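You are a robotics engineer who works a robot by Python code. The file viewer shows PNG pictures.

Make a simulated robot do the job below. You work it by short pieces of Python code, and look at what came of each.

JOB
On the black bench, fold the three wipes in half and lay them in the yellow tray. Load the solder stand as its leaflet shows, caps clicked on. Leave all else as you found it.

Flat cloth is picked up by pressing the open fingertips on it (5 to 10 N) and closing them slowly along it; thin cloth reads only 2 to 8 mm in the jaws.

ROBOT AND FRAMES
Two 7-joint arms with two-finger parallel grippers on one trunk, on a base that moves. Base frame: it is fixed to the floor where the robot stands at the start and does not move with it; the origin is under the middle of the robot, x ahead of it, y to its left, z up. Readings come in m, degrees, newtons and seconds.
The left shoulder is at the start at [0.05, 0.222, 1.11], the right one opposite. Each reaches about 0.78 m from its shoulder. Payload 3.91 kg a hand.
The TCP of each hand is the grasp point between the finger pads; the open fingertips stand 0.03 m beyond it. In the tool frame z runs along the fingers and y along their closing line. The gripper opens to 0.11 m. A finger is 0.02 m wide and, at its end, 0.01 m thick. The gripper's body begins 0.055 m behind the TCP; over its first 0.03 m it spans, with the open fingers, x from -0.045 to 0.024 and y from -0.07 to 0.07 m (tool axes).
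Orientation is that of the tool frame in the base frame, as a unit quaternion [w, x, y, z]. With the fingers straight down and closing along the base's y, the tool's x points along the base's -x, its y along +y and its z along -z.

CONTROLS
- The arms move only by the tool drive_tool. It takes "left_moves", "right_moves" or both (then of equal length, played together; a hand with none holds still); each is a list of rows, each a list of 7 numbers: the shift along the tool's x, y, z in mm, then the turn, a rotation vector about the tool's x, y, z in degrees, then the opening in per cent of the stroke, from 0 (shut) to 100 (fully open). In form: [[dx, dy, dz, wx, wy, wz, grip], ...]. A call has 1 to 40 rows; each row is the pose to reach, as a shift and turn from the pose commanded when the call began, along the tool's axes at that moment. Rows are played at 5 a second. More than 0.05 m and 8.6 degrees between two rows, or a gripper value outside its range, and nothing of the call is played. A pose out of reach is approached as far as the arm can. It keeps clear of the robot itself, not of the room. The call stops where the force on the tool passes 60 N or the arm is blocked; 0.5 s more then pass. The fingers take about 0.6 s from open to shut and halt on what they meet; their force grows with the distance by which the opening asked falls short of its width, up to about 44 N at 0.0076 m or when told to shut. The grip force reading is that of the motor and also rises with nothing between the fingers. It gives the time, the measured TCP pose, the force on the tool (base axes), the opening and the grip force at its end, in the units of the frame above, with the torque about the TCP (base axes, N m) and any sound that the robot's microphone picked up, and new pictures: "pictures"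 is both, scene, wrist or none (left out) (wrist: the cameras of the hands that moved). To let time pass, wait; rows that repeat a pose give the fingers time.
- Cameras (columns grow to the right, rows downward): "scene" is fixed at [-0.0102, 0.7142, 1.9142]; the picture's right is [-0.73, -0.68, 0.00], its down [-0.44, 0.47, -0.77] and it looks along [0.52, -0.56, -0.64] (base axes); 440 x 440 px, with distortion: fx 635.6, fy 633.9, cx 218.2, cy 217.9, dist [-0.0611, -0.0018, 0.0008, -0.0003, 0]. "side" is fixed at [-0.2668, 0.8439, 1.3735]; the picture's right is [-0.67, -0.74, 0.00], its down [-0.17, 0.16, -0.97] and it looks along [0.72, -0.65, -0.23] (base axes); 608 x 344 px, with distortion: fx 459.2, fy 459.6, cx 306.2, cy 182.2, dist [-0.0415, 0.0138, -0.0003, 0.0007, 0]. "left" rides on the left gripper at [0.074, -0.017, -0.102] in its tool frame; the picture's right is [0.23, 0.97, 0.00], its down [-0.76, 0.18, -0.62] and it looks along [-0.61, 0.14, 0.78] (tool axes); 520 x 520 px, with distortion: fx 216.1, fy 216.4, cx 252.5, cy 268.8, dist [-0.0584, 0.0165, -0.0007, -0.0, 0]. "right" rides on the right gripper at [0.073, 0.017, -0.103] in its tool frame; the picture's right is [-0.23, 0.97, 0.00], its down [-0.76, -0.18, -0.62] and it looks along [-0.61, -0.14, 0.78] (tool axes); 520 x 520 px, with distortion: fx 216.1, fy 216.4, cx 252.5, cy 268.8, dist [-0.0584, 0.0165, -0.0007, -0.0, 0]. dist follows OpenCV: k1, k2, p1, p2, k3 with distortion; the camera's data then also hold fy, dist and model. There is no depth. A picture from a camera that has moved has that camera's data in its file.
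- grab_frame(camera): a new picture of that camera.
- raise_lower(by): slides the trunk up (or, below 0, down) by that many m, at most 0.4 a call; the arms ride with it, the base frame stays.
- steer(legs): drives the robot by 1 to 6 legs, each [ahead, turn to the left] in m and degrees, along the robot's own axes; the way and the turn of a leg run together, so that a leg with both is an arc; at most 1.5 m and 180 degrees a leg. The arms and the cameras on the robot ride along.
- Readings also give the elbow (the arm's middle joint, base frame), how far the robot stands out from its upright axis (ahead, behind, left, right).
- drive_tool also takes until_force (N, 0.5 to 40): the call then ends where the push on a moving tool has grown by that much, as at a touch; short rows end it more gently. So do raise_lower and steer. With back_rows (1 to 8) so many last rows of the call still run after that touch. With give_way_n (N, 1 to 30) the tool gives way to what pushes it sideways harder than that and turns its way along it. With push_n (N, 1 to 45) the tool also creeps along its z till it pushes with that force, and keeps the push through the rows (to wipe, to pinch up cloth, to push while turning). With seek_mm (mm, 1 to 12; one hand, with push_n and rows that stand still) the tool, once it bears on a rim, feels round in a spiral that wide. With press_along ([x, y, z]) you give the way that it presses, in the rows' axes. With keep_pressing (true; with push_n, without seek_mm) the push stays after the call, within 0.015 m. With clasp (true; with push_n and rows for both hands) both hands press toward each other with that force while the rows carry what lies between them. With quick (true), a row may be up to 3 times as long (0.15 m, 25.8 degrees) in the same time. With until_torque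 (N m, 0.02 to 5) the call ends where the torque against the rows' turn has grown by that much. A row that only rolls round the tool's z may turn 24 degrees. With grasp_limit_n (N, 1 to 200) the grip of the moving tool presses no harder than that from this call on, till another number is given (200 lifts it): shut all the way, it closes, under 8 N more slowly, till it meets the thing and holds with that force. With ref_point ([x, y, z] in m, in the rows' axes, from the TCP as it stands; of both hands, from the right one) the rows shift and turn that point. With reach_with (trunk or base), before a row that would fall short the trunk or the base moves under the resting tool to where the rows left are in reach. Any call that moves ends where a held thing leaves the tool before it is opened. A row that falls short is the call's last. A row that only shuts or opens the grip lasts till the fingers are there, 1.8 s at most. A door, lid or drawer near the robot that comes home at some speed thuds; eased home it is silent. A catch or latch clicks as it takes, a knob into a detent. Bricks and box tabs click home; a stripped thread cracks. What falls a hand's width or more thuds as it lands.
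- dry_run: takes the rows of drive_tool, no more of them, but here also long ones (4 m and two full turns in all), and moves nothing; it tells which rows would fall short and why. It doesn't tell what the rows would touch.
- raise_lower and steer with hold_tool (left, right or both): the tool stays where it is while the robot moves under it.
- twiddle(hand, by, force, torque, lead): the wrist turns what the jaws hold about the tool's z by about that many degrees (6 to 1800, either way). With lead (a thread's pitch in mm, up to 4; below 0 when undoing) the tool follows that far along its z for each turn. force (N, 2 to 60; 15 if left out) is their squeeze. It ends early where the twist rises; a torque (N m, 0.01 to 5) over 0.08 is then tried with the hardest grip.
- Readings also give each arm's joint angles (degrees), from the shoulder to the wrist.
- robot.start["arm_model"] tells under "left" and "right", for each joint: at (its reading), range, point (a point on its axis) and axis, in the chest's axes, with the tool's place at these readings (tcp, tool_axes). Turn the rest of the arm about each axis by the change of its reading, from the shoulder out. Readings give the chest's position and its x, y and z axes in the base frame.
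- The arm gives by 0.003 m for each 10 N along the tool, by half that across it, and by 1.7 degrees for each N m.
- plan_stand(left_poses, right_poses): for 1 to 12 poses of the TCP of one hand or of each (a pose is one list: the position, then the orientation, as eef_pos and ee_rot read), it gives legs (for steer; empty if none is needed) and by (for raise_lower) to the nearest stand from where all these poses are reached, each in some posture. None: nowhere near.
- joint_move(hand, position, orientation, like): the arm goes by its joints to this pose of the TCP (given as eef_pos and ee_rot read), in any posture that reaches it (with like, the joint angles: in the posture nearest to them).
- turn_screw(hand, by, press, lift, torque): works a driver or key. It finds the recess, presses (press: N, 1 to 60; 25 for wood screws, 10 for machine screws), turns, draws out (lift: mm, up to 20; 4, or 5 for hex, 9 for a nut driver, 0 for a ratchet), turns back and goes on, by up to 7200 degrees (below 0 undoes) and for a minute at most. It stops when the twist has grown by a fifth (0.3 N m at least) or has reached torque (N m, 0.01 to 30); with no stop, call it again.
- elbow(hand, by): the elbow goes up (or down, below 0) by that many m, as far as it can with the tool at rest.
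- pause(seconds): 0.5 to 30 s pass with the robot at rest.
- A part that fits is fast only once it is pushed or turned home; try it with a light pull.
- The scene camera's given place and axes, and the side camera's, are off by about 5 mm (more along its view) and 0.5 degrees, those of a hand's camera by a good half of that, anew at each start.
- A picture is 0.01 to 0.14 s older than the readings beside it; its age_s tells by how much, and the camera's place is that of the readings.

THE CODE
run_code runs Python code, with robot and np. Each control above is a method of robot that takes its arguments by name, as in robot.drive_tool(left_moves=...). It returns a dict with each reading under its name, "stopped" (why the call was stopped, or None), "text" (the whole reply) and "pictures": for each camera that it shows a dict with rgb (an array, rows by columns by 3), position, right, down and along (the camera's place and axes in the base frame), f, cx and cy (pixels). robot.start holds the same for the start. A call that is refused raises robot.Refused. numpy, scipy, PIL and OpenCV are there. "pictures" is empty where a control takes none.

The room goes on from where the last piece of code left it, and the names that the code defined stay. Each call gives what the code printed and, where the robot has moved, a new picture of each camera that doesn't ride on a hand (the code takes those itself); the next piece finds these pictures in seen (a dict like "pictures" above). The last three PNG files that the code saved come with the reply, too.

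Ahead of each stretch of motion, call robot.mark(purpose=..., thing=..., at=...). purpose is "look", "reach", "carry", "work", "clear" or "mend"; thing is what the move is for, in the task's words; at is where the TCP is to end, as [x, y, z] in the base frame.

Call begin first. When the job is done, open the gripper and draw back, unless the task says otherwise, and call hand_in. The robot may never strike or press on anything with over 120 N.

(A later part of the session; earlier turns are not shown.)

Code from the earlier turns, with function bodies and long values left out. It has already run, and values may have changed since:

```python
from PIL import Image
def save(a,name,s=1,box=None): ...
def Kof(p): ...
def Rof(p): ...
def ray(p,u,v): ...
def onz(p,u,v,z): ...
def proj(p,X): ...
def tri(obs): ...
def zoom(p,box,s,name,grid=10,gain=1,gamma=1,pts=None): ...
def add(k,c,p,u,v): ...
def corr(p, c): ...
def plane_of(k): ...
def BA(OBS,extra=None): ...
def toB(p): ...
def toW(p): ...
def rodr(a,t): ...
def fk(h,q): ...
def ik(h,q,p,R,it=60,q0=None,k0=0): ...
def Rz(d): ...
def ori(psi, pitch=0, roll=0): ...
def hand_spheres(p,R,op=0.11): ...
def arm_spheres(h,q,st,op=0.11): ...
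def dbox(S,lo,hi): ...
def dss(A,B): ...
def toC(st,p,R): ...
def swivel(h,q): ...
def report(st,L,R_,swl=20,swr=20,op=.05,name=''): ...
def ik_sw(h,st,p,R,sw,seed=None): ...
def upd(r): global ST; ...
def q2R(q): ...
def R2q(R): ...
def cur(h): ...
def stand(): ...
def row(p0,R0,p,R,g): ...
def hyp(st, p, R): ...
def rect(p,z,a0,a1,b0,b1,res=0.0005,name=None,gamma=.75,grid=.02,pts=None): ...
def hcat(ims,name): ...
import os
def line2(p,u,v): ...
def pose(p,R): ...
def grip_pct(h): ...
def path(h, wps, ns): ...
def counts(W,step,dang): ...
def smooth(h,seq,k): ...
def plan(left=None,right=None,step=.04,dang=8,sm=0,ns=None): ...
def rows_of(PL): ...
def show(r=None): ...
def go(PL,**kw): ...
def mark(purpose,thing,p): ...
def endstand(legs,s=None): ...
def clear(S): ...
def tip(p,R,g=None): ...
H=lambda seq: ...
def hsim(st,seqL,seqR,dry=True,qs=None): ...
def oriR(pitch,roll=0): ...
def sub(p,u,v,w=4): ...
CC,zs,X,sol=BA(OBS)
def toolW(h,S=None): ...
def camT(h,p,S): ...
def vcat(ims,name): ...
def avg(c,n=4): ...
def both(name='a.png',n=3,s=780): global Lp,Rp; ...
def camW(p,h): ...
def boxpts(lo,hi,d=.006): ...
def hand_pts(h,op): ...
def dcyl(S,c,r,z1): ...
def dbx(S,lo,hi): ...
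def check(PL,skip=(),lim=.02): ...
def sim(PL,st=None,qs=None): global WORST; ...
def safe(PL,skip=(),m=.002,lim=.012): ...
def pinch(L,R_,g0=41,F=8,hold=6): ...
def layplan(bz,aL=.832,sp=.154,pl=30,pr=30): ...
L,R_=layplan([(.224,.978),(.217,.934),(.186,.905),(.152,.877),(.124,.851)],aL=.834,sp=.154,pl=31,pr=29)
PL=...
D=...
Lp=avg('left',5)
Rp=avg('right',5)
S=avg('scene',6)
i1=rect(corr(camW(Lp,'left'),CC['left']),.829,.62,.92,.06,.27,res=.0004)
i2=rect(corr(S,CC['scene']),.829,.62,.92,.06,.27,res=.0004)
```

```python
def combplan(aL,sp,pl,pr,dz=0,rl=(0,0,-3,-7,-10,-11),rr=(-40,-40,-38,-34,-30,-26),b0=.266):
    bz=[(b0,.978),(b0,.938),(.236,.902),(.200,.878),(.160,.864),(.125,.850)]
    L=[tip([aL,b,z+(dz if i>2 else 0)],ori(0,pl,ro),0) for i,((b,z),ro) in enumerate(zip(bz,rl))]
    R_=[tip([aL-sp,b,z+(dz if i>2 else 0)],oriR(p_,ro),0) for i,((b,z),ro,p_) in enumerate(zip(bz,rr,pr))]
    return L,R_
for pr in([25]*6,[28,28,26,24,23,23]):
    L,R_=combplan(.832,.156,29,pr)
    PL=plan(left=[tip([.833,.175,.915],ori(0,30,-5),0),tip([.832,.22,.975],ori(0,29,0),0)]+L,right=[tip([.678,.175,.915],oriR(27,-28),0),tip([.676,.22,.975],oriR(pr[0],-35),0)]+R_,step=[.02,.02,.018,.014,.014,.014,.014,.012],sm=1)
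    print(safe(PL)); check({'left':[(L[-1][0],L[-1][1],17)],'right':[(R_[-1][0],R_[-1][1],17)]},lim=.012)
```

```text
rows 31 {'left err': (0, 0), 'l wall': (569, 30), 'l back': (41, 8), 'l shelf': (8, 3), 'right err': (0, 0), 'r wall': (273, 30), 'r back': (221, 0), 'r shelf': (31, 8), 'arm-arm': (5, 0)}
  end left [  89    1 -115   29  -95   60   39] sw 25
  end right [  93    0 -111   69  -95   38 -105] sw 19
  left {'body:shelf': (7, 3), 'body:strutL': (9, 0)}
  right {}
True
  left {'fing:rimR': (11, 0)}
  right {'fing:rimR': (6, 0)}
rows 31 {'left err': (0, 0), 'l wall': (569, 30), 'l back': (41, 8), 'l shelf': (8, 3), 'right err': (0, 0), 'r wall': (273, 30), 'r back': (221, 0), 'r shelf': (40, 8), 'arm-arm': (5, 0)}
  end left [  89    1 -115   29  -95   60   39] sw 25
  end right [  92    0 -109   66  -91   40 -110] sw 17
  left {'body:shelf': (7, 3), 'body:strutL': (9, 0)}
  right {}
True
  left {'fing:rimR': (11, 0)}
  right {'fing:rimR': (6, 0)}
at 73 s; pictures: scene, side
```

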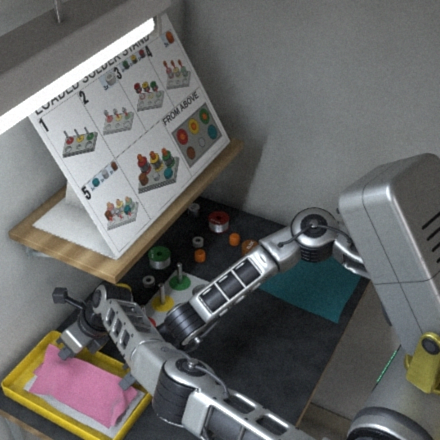

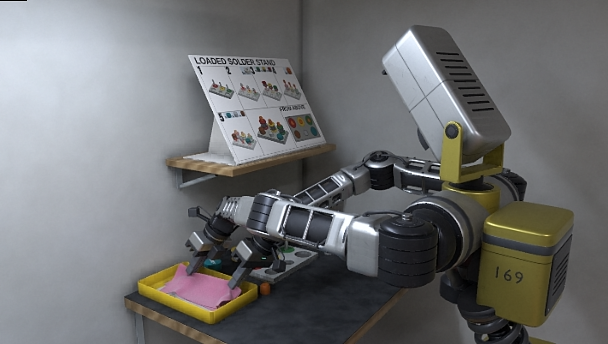

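```python
L,R_=combplan(.832,.156,29,[25,25,25,24,23,23])
PL=plan(left=[tip([.833,.186,.908],ori(0,30,-3),0),tip([.832,.225,.972],ori(0,29,0),0),L[0]],right=[tip([.678,.186,.908],oriR(27,-28),0),tip([.676,.225,.972],oriR(25,-35),0),R_[0]],step=[.02,.02,.015],sm=1)
if safe(PL):
    mark('mend','pink wipe',L[0][0]); r=go(PL); show(r); both(n=1)
    D=avg('side',1); zoom(D,(125,180,325,344),6,'b.png',grid=0,gamma=.8)
```

```text
rows 12 {'left err': (0, 0), 'l wall': (579, 0), 'l back': (41, 8), 'l shelf': (20, 3), 'right err': (0, 0), 'r wall': (296, 0), 'r back': (221, 0), 'r shelf': (32, 8), 'arm-arm': (6, 0)}
  end left [ 104   30 -109   50  -86   63   28] sw 15
  end right [  97  -18  -97   48  -85   42 -110] sw 10
  left {}
  right {}
t 75.9 stopped None stand [ 0.106  0.051 -6.498  1.108] {}
  left p [0.8182 0.2651 1.0061] z [ 0.479  0.005 -0.878] x [ 0.878 -0.005  0.479] op 0.002 gf 43.2 F [-3.3 -1.7  0.7] q [ 105   29 -110   48  -84   63   26] sw 17 el [0.46 0.36 1.17]
  right p [0.6638 0.2496 0.9991] z [ 0.424  0.578 -0.697] x [-0.906  0.273 -0.324] op 0.002 gf 44.2 F [4.  0.4 0. ] q [  96  -18  -96   47  -85   43 -110] sw 10 el [ 0.42 -0.1   1.14]
at 77 s; pictures: scene, side, a.png, b.png
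```

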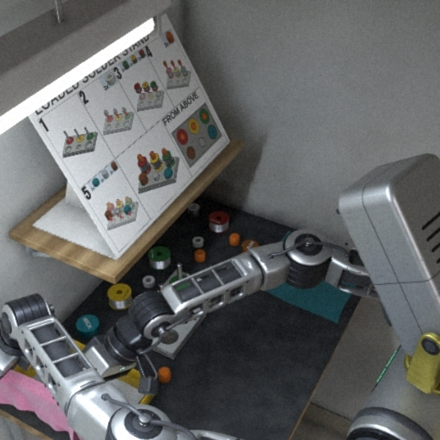

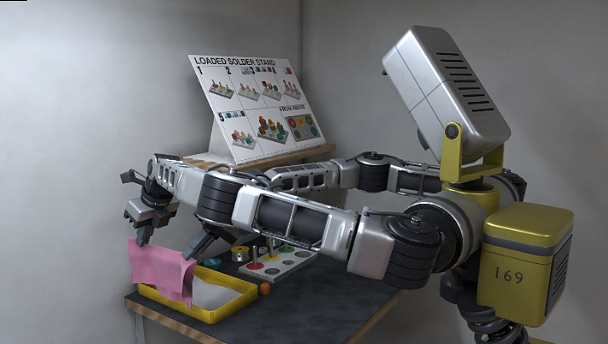

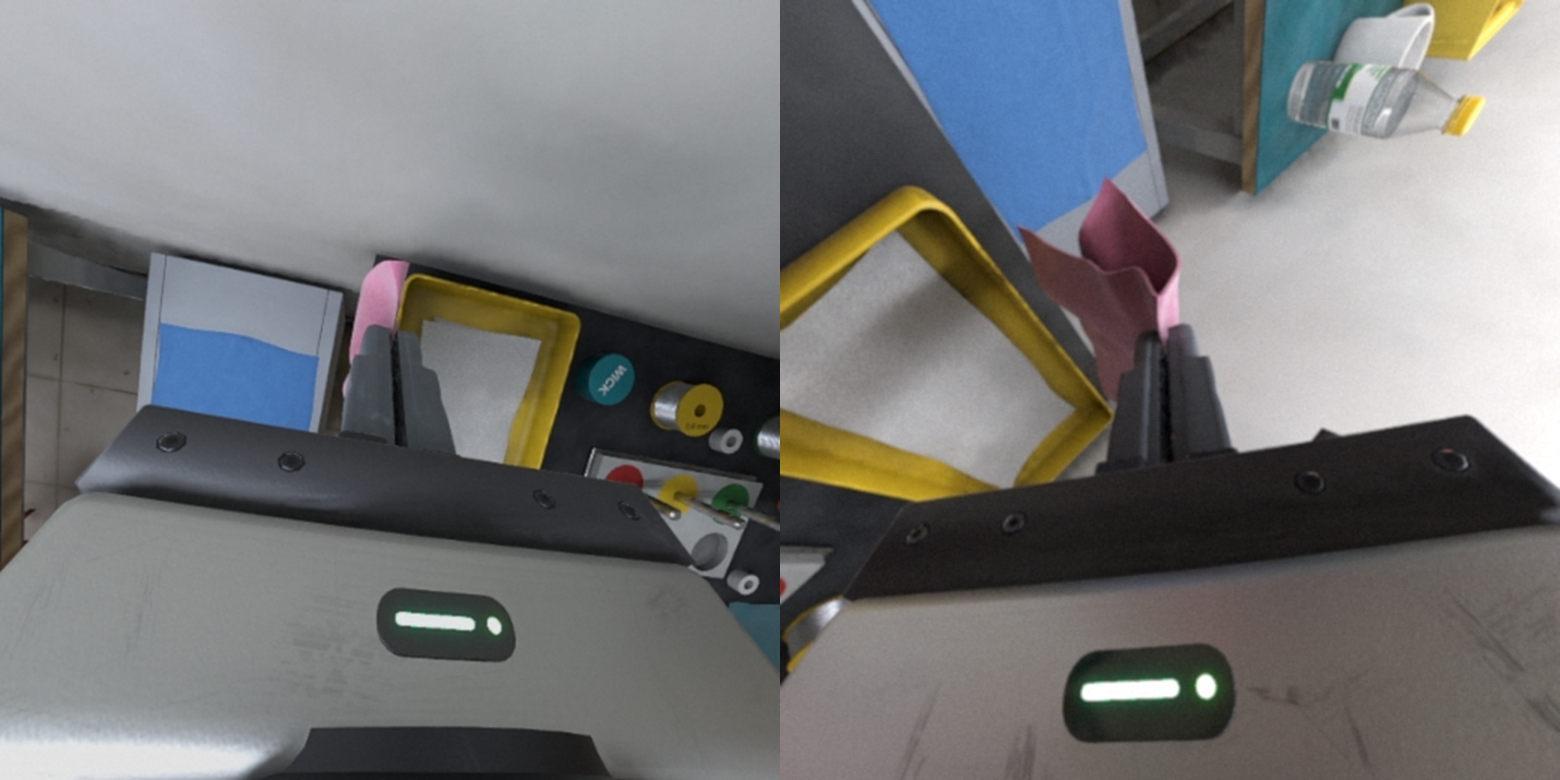

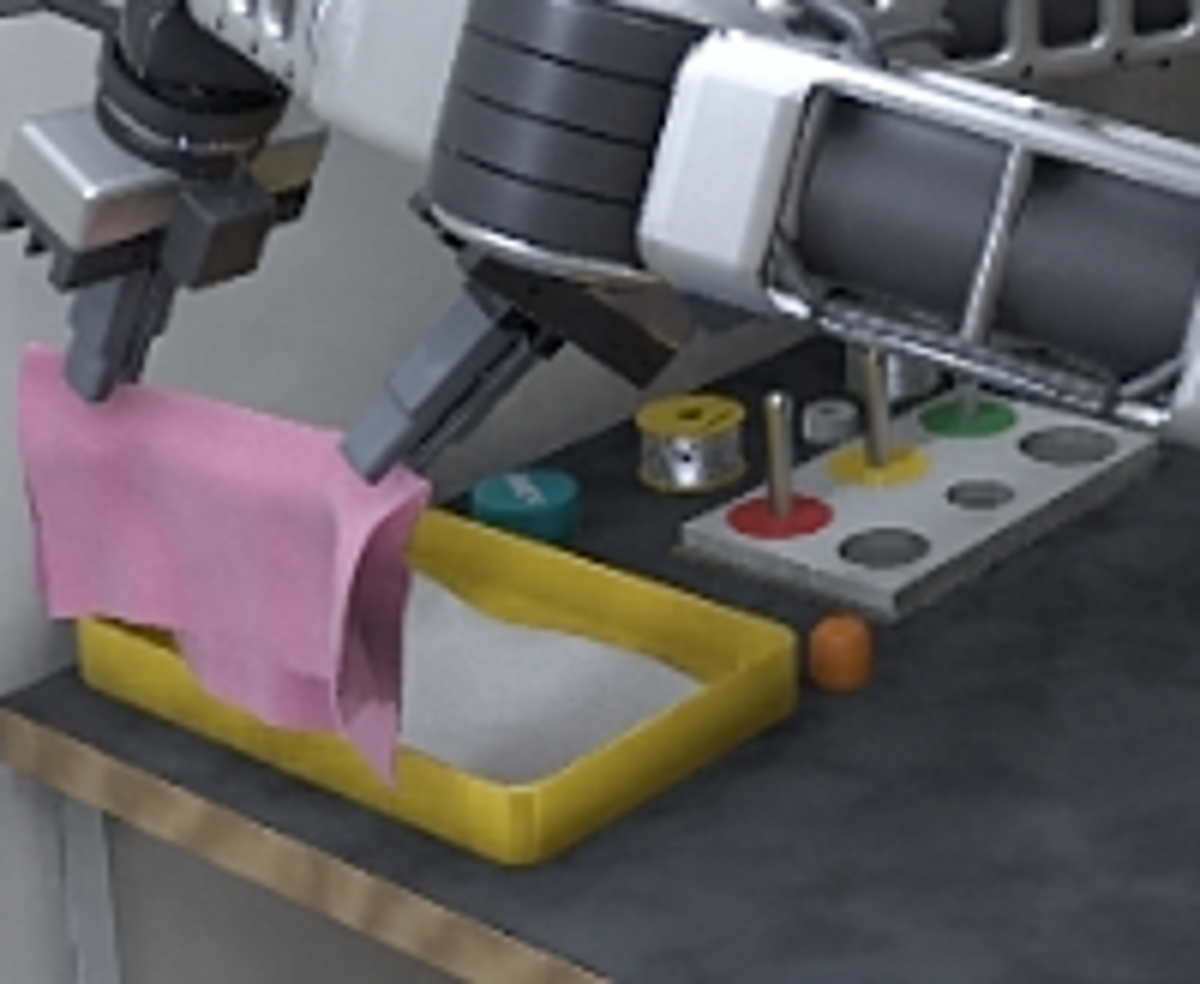

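```python
print('lower near corner',toB(onz(corr(camW(Rp,'right'),CC['right']),(1020-780)/1.5,228/1.5,.868)))
L,R_=combplan(.832,.156,29,[25,25,24,21,19,19],rl=(0,0,-3,-6,-8,-8),rr=(-40,-40,-38,-35,-32,-28))
PL=plan(left=L[1:5],right=R_[1:5],step=.014,sm=1)
if safe(PL):
    mark('mend','pink wipe',L[4][0]); r=go(PL); show(r); both(n=2)
    D=avg('side',2); zoom(D,(125,200,325,344),6,'b.png',grid=0,gamma=.8)
```

```text
lower near corner [0.6576 0.2674 0.868 ]
rows 15 {'left err': (0, 0), 'l wall': (609, 14), 'l back': (40, 0), 'l shelf': (38, 14), 'right err': (0, 0), 'r wall': (290, 14), 'r back': (222, 13), 'r shelf': (42, 0), 'arm-arm': (11, 14)}
  end left [  93   11 -117   41  -93   57   41] sw 26
  end right [  88   -3 -102   59  -85   42 -119] sw 9
  left {}
  right {}
t 81.7 stopped None stand [ 0.106  0.051 -6.497  1.108] {}
  left p [0.8178 0.1558 0.8894] z [ 0.489  0.119 -0.864] x [ 0.873 -0.065  0.484] op 0.002 gf 42.5 F [-2.2  0.7  1.1] q [  93   11 -116   41  -94   57   42] sw 25 el [0.48 0.27 1.11]
  right p [0.6656 0.1446 0.8876] z [ 0.325  0.501 -0.802] x [-0.946  0.169 -0.278] op 0.002 gf 44.1 F [ 6.8 -0.   0.1] q [  88   -3 -101   59  -85   43 -119] sw 9 el [ 0.43 -0.17  1.09]
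at 82 s; pictures: scene, side, a.png, b.png
```

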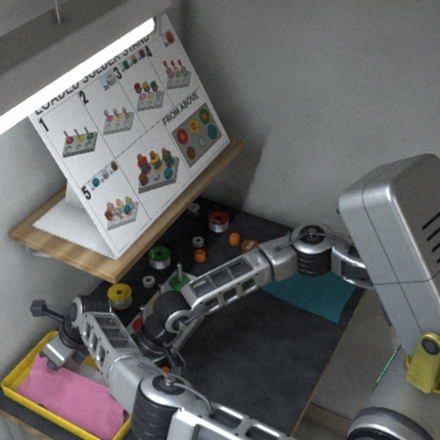

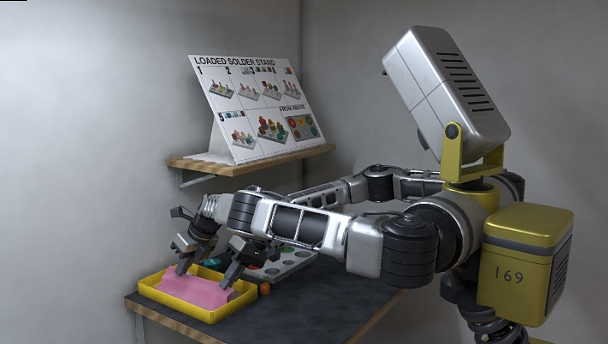

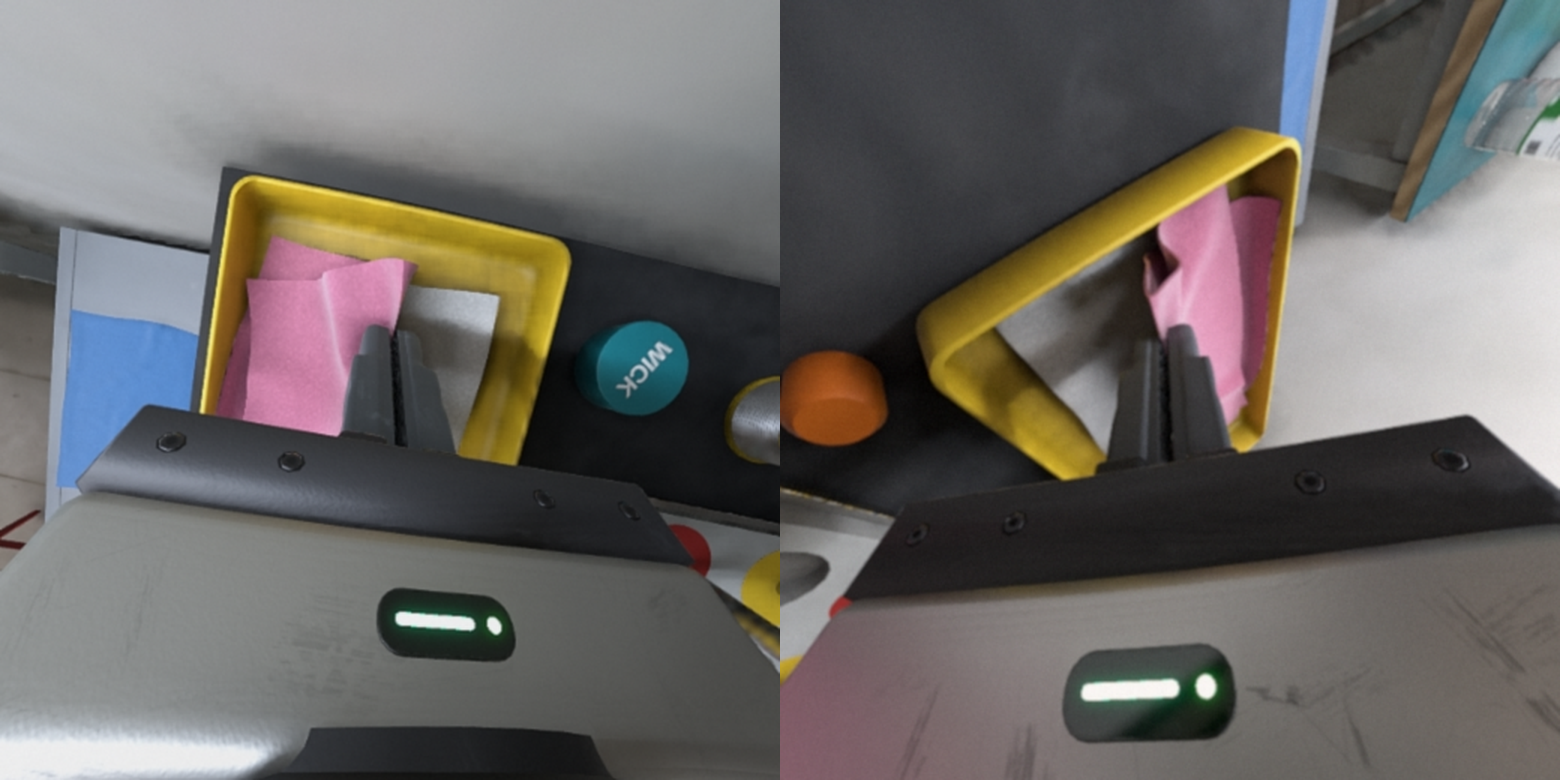

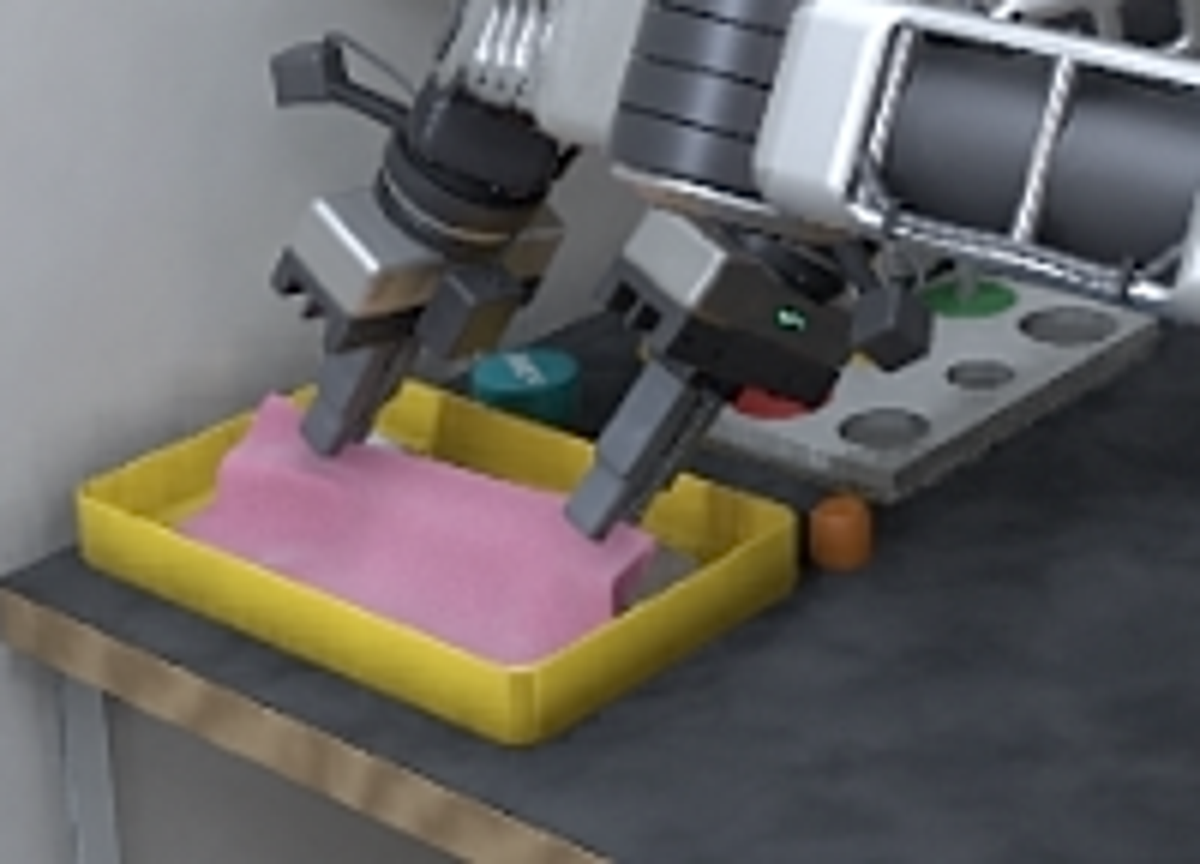

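```python
L,R_=combplan(.831,.154,29,[25,25,24,21,19,19],rl=(0,0,-3,-6,-8,-9),rr=(-40,-40,-38,-35,-32,-28))
PL=plan(left=L[5:],right=R_[5:],step=.010)
if safe(PL):
    mark('carry','pink wipe',L[5][0]); r=go(PL); show(r); both(n=2)
    S=avg('scene',4); i1=rect(corr(camW(Lp,'left'),CC['left']),.829,.62,.92,.06,.27,res=.0004); i2=rect(corr(S,CC['scene']),.829,.62,.92,.06,.27,res=.0004); hcat([i1,i2],'c.png')
```

```text
rows 4 {'left err': (0, 0), 'l wall': (573, 3), 'l back': (42, 0), 'l shelf': (36, 2), 'right err': (0, 0), 'r wall': (271, 3), 'r back': (221, 1), 'r shelf': (71, 0), 'arm-arm': (4, 3)}
  end left [  90    3 -116   32  -94   58   41] sw 25
  end right [  88    0 -103   62  -86   44 -120] sw 11
  left {}
  right {}
NOT RUN: every row is in reach
at 82 s; pictures: scene, side
```

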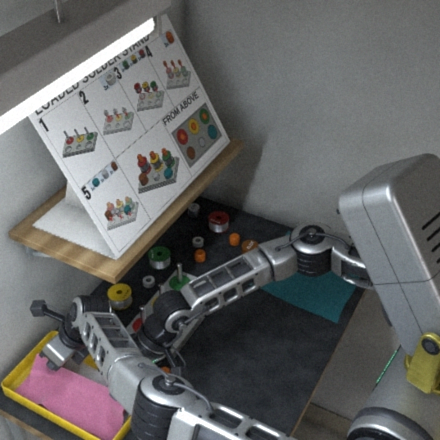

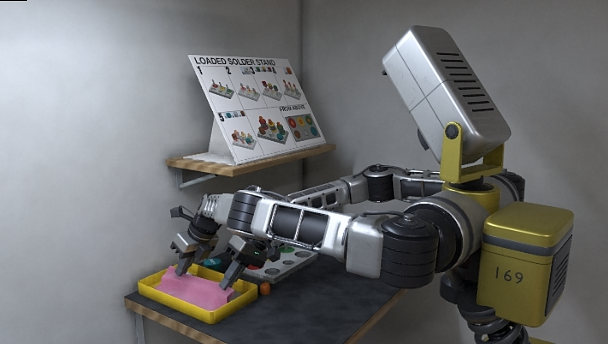

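```python
L,R_=combplan(.831,.154,29,[25,25,24,21,19,20],rl=(0,0,-3,-6,-8,-7),rr=(-40,-40,-38,-35,-32,-29))
PL=plan(left=L[5:],right=R_[5:],step=.010)
if safe(PL):
    mark('carry','pink wipe',L[5][0]); r=go(PL); show(r); both(n=2)
    S=avg('scene',4); i1=rect(corr(camW(Lp,'left'),CC['left']),.829,.62,.92,.06,.27,res=.0004); i2=rect(corr(S,CC['scene']),.829,.62,.92,.06,.27,res=.0004); hcat([i1,i2],'c.png')
```

```text
rows 4 {'left err': (0, 0), 'l wall': (576, 3), 'l back': (42, 0), 'l shelf': (38, 0), 'right err': (0, 0), 'r wall': (266, 3), 'r back': (222, 0), 'r shelf': (72, 0), 'arm-arm': (9, 3)}
  end left [  90    5 -115   34  -94   57   41] sw 24
  end right [  88    1 -104   64  -88   42 -118] sw 11
  left {}
  right {}
t 83.0 stopped None stand [ 0.106  0.051 -6.497  1.108] {}
  left p [0.8174 0.122  0.8761] z [ 0.482  0.108 -0.87 ] x [ 0.876 -0.057  0.478] op 0.002 gf 43.2 F [-0.  -0.9 -0.6] q [  90    4 -114   33  -94   58   40] sw 24 el [0.48 0.24 1.1 ]
  right p [0.6667 0.1114 0.8746] z [ 0.339  0.454 -0.824] x [-0.941  0.162 -0.298] op 0.002 gf 43.9 F [ 2.5 -0.3  1.8] q [  88    1 -103   64  -88   43 -118] sw 11 el [ 0.43 -0.2   1.09]
at 83 s; pictures: scene, side, a.png, c.png
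```

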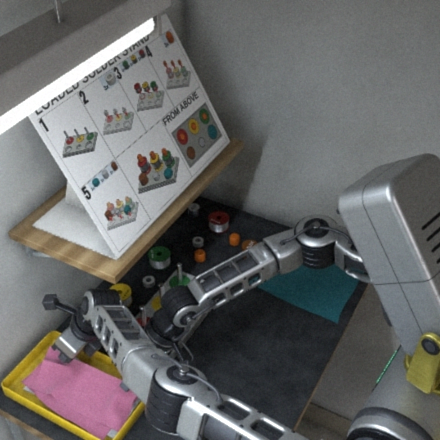

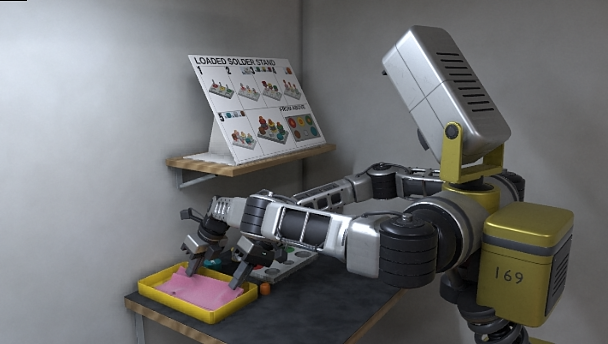

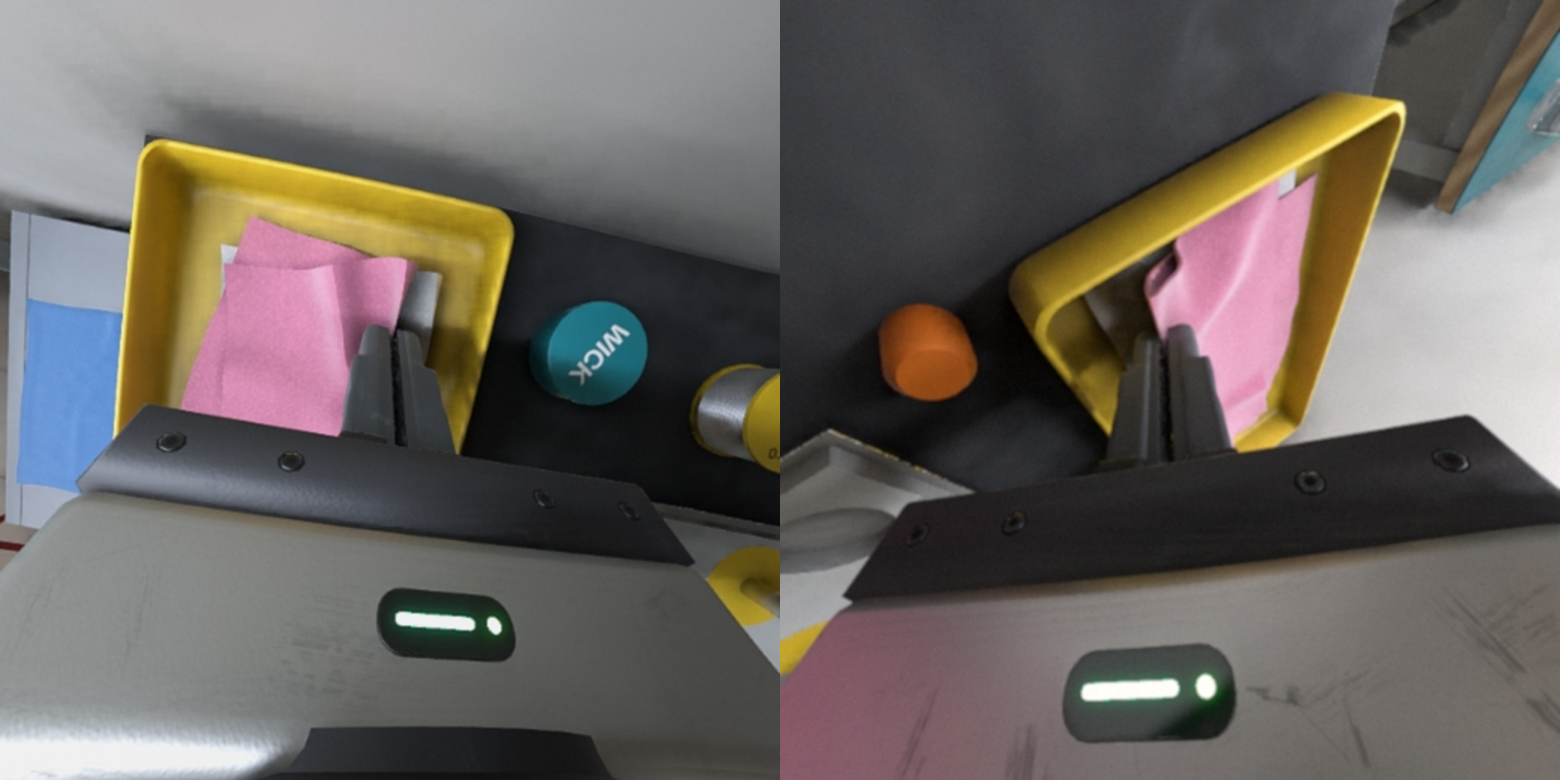

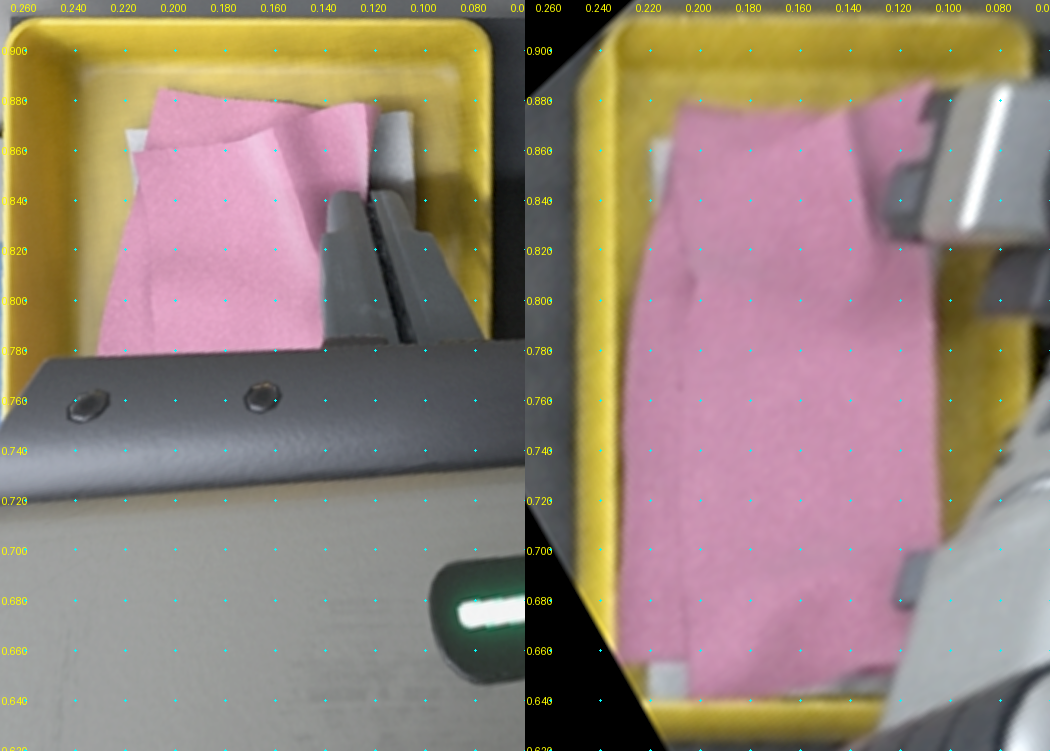

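```python
PL=plan(left=[tip([.831,.16,.884],ori(0,29,-4),0),tip([.831,.19,.903],ori(0,29,-2),0)],right=[tip([.678,.17,.889],oriR(20,-33),0),tip([.680,.218,.911],oriR(21,-37),0)],step=.015,sm=1)
if safe(PL):
    mark('mend','pink wipe',PL['right'][-1][0]); r=go(PL); show(r); both(n=2)
    S=avg('scene',4); zoom(S,(0,320,170,440),7,'b.png',grid=0,gamma=.9)
```

```text
rows 8 {'left err': (0, 0), 'l wall': (587, 0), 'l back': (41, 0), 'l shelf': (24, 3), 'right err': (0, 0), 'r wall': (273, 0), 'r back': (221, 3), 'r shelf': (44, 7), 'arm-arm': (6, 7)}
  end left [  97   20 -112   49  -91   57   39] sw 21
  end right [  90  -11  -98   52  -84   42 -117] sw 7
  left {}
  right {}
t 85.2 stopped None stand [ 0.106  0.05  -6.498  1.108] {}
  left p [0.8164 0.1894 0.9294] z [ 0.488  0.035 -0.872] x [ 0.873 -0.021  0.488] op 0.002 gf 42.9 F [ 1.3 -2.2 -0.6] q [  98   20 -112   49  -92   58   39] sw 21 el [0.47 0.32 1.14]
  right p [0.6697 0.2004 0.9338] z [ 0.36   0.563 -0.744] x [-0.933  0.22  -0.286] op 0.002 gf 44.1 F [ 1.2 -1.8  1.1] q [  90  -11  -97   52  -85   42 -117] sw 6 el [ 0.43 -0.13  1.1 ]
at 85 s; pictures: scene, side, a.png, b.png
```

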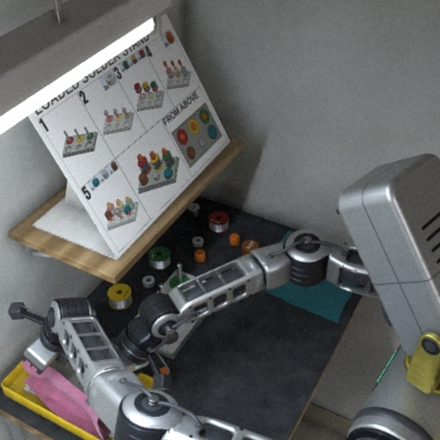

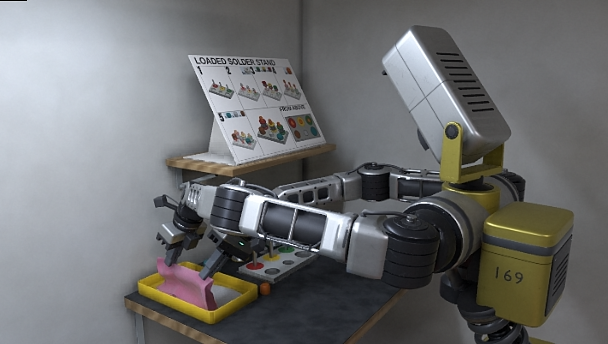

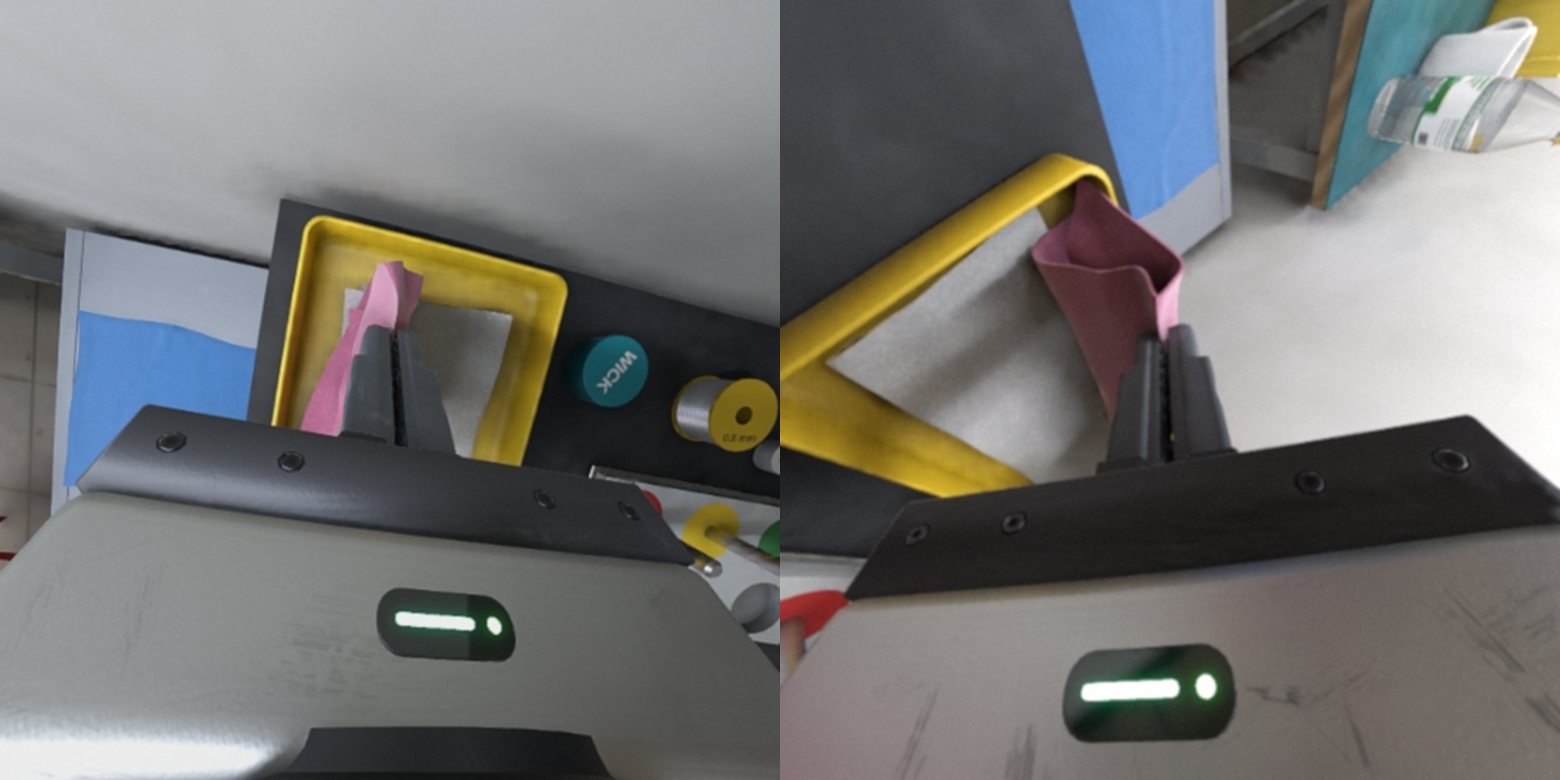

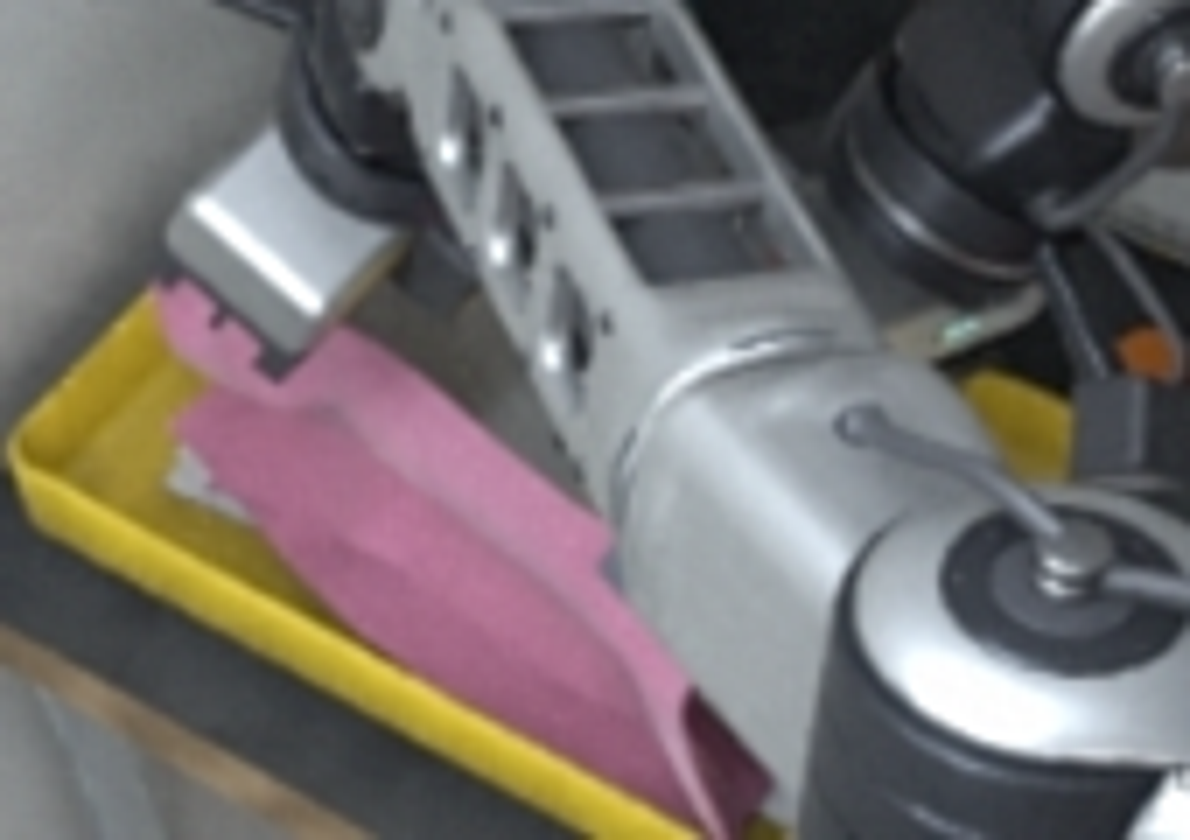

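```python
D=avg('side',5); zoom(D,(135,240,255,330),10,'a.png',grid=0,gamma=.8)
Lp=avg('left',4);Rp=avg('right',4); zoom(Lp,(180,150,310,300),6,'t.png',grid=0); a_=Image.open('t.png').copy(); zoom(Rp,(150,100,290,290),5,'t.png',grid=0,gamma=.7); hcat([a_,Image.open('t.png').copy()],'b.png'); os.remove('t.png')
```

```text
at 85 s; pictures: a.png, b.png
```

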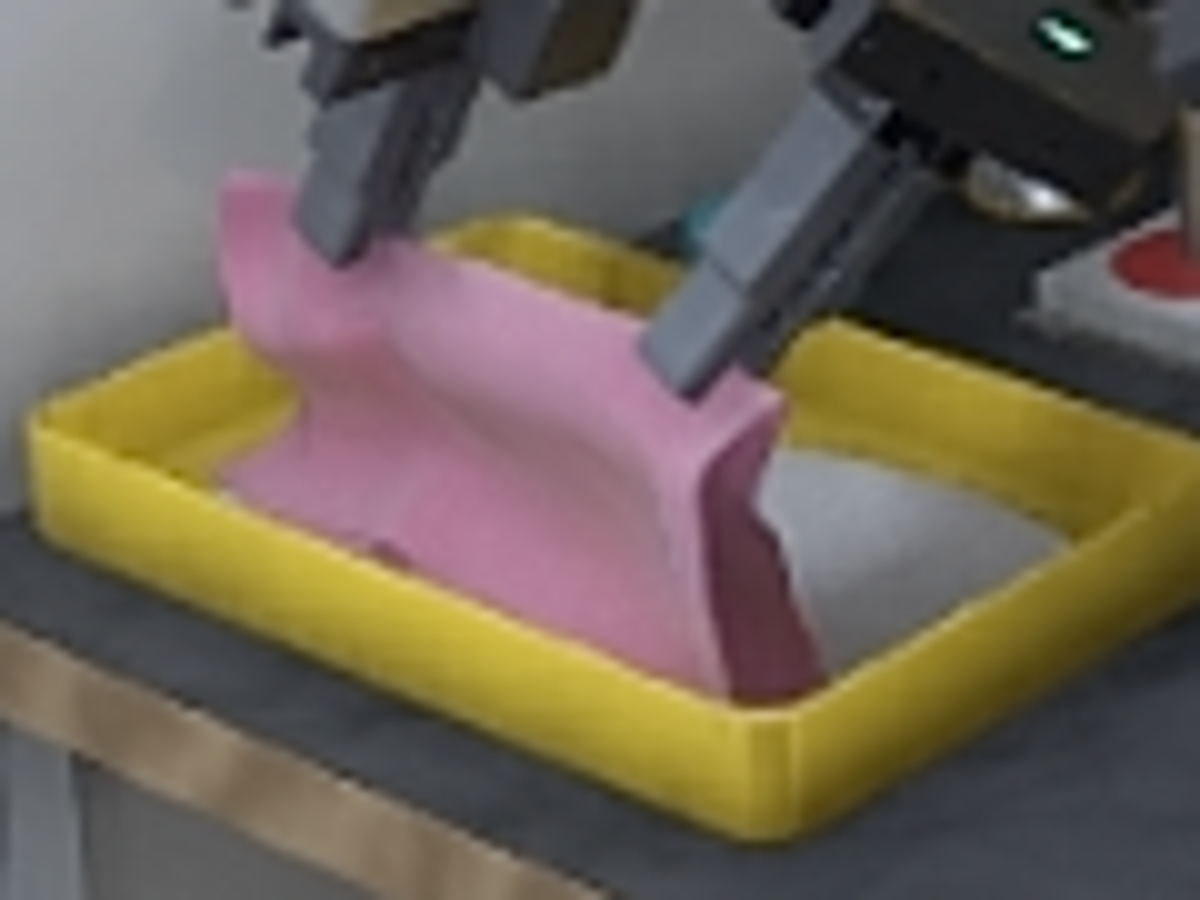

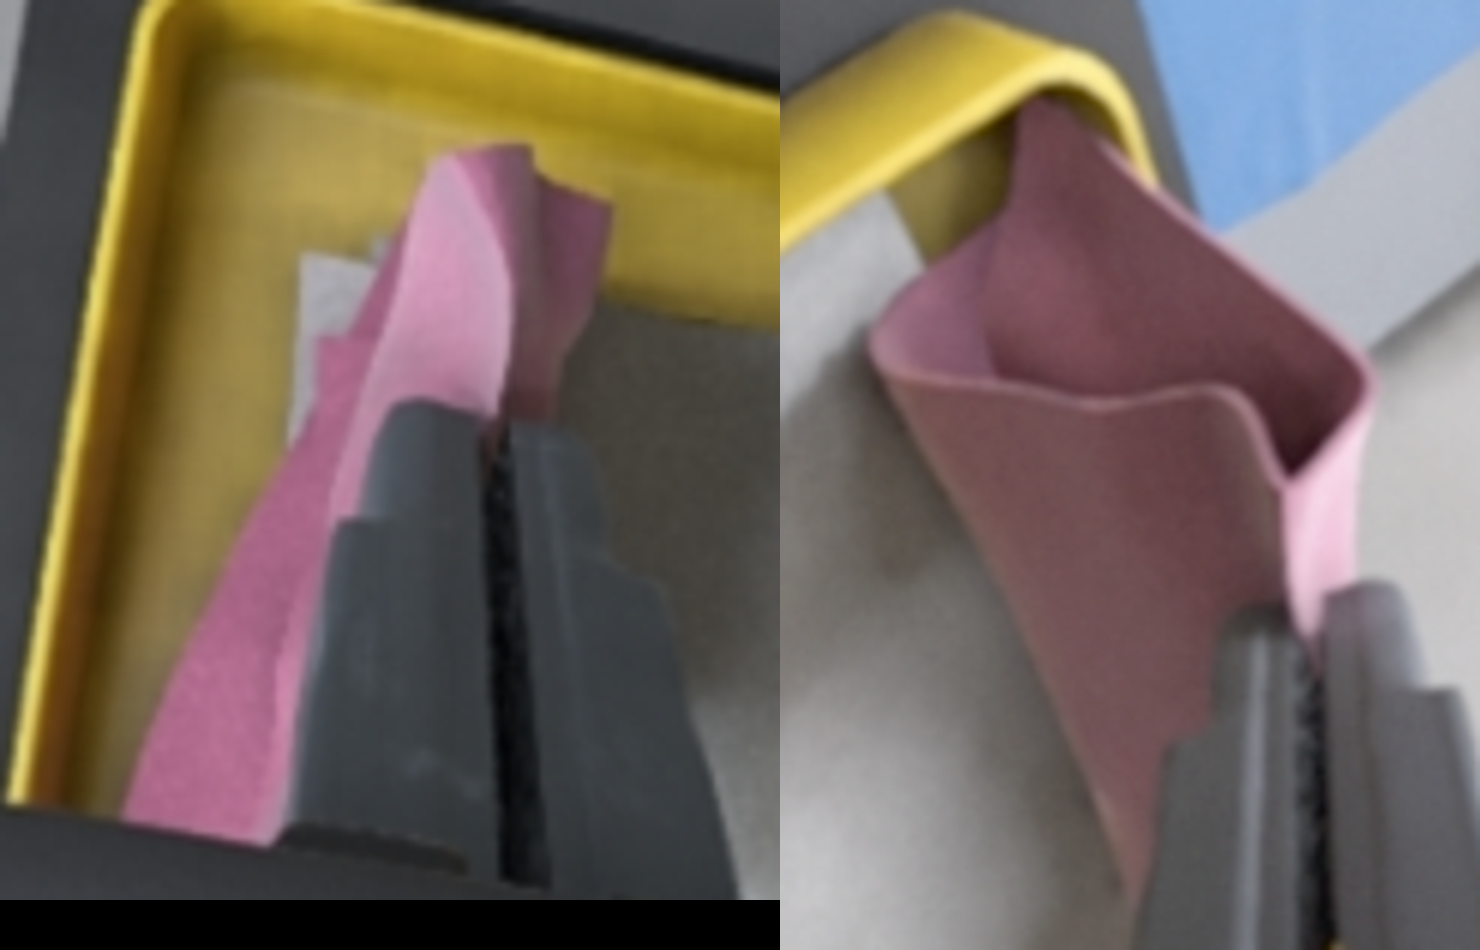

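```python
PL=plan(left=[tip([.831,.158,.878],ori(0,29,-3),0),tip([.831,.125,.850],ori(0,29,-5),0)],right=[tip([.679,.178,.884],oriR(20,-35),0),tip([.678,.138,.850],oriR(20,-31),0)],step=.013,sm=1)
if safe(PL):
    mark('carry','pink wipe',PL['left'][-1][0]); r=go(PL); show(r); both(n=2)
    S=avg('scene',4); i1=rect(corr(camW(Lp,'left'),CC['left']),.829,.62,.92,.06,.27,res=.0004); i2=rect(corr(S,CC['scene']),.829,.62,.92,.06,.27,res=.0004); hcat([i1,i2],'c.png')
```

```text
rows 8 {'left err': (0, 0), 'l wall': (580, 7), 'l back': (42, 1), 'l shelf': (28, 2), 'right err': (0, 0), 'r wall': (273, 7), 'r back': (220, 0), 'r shelf': (48, 0), 'arm-arm': (7, 0)}
  end left [  90    6 -114   36  -94   56   42] sw 23
  end right [  87    0 -102   62  -88   41 -118] sw 9
  left {}
  right {}
t 87.5 stopped None stand [ 0.106  0.051 -6.492  1.108] {}
  left p [0.8162 0.1222 0.8764] z [ 0.485  0.069 -0.872] x [ 0.874 -0.035  0.484] op 0.002 gf 42.9 F [-1.6  0.2 -1. ] q [  91    6 -115   36  -92   56   42] sw 24 el [0.48 0.25 1.1 ]
  right p [0.6675 0.1238 0.8735] z [ 0.341  0.483 -0.806] x [-0.94   0.174 -0.293] op 0.002 gf 44.1 F [1.4 0.6 0.7] q [  88    0 -105   62  -86   40 -118] sw 12 el [ 0.43 -0.19  1.09]
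at 88 s; pictures: scene, side, a.png, c.png
```

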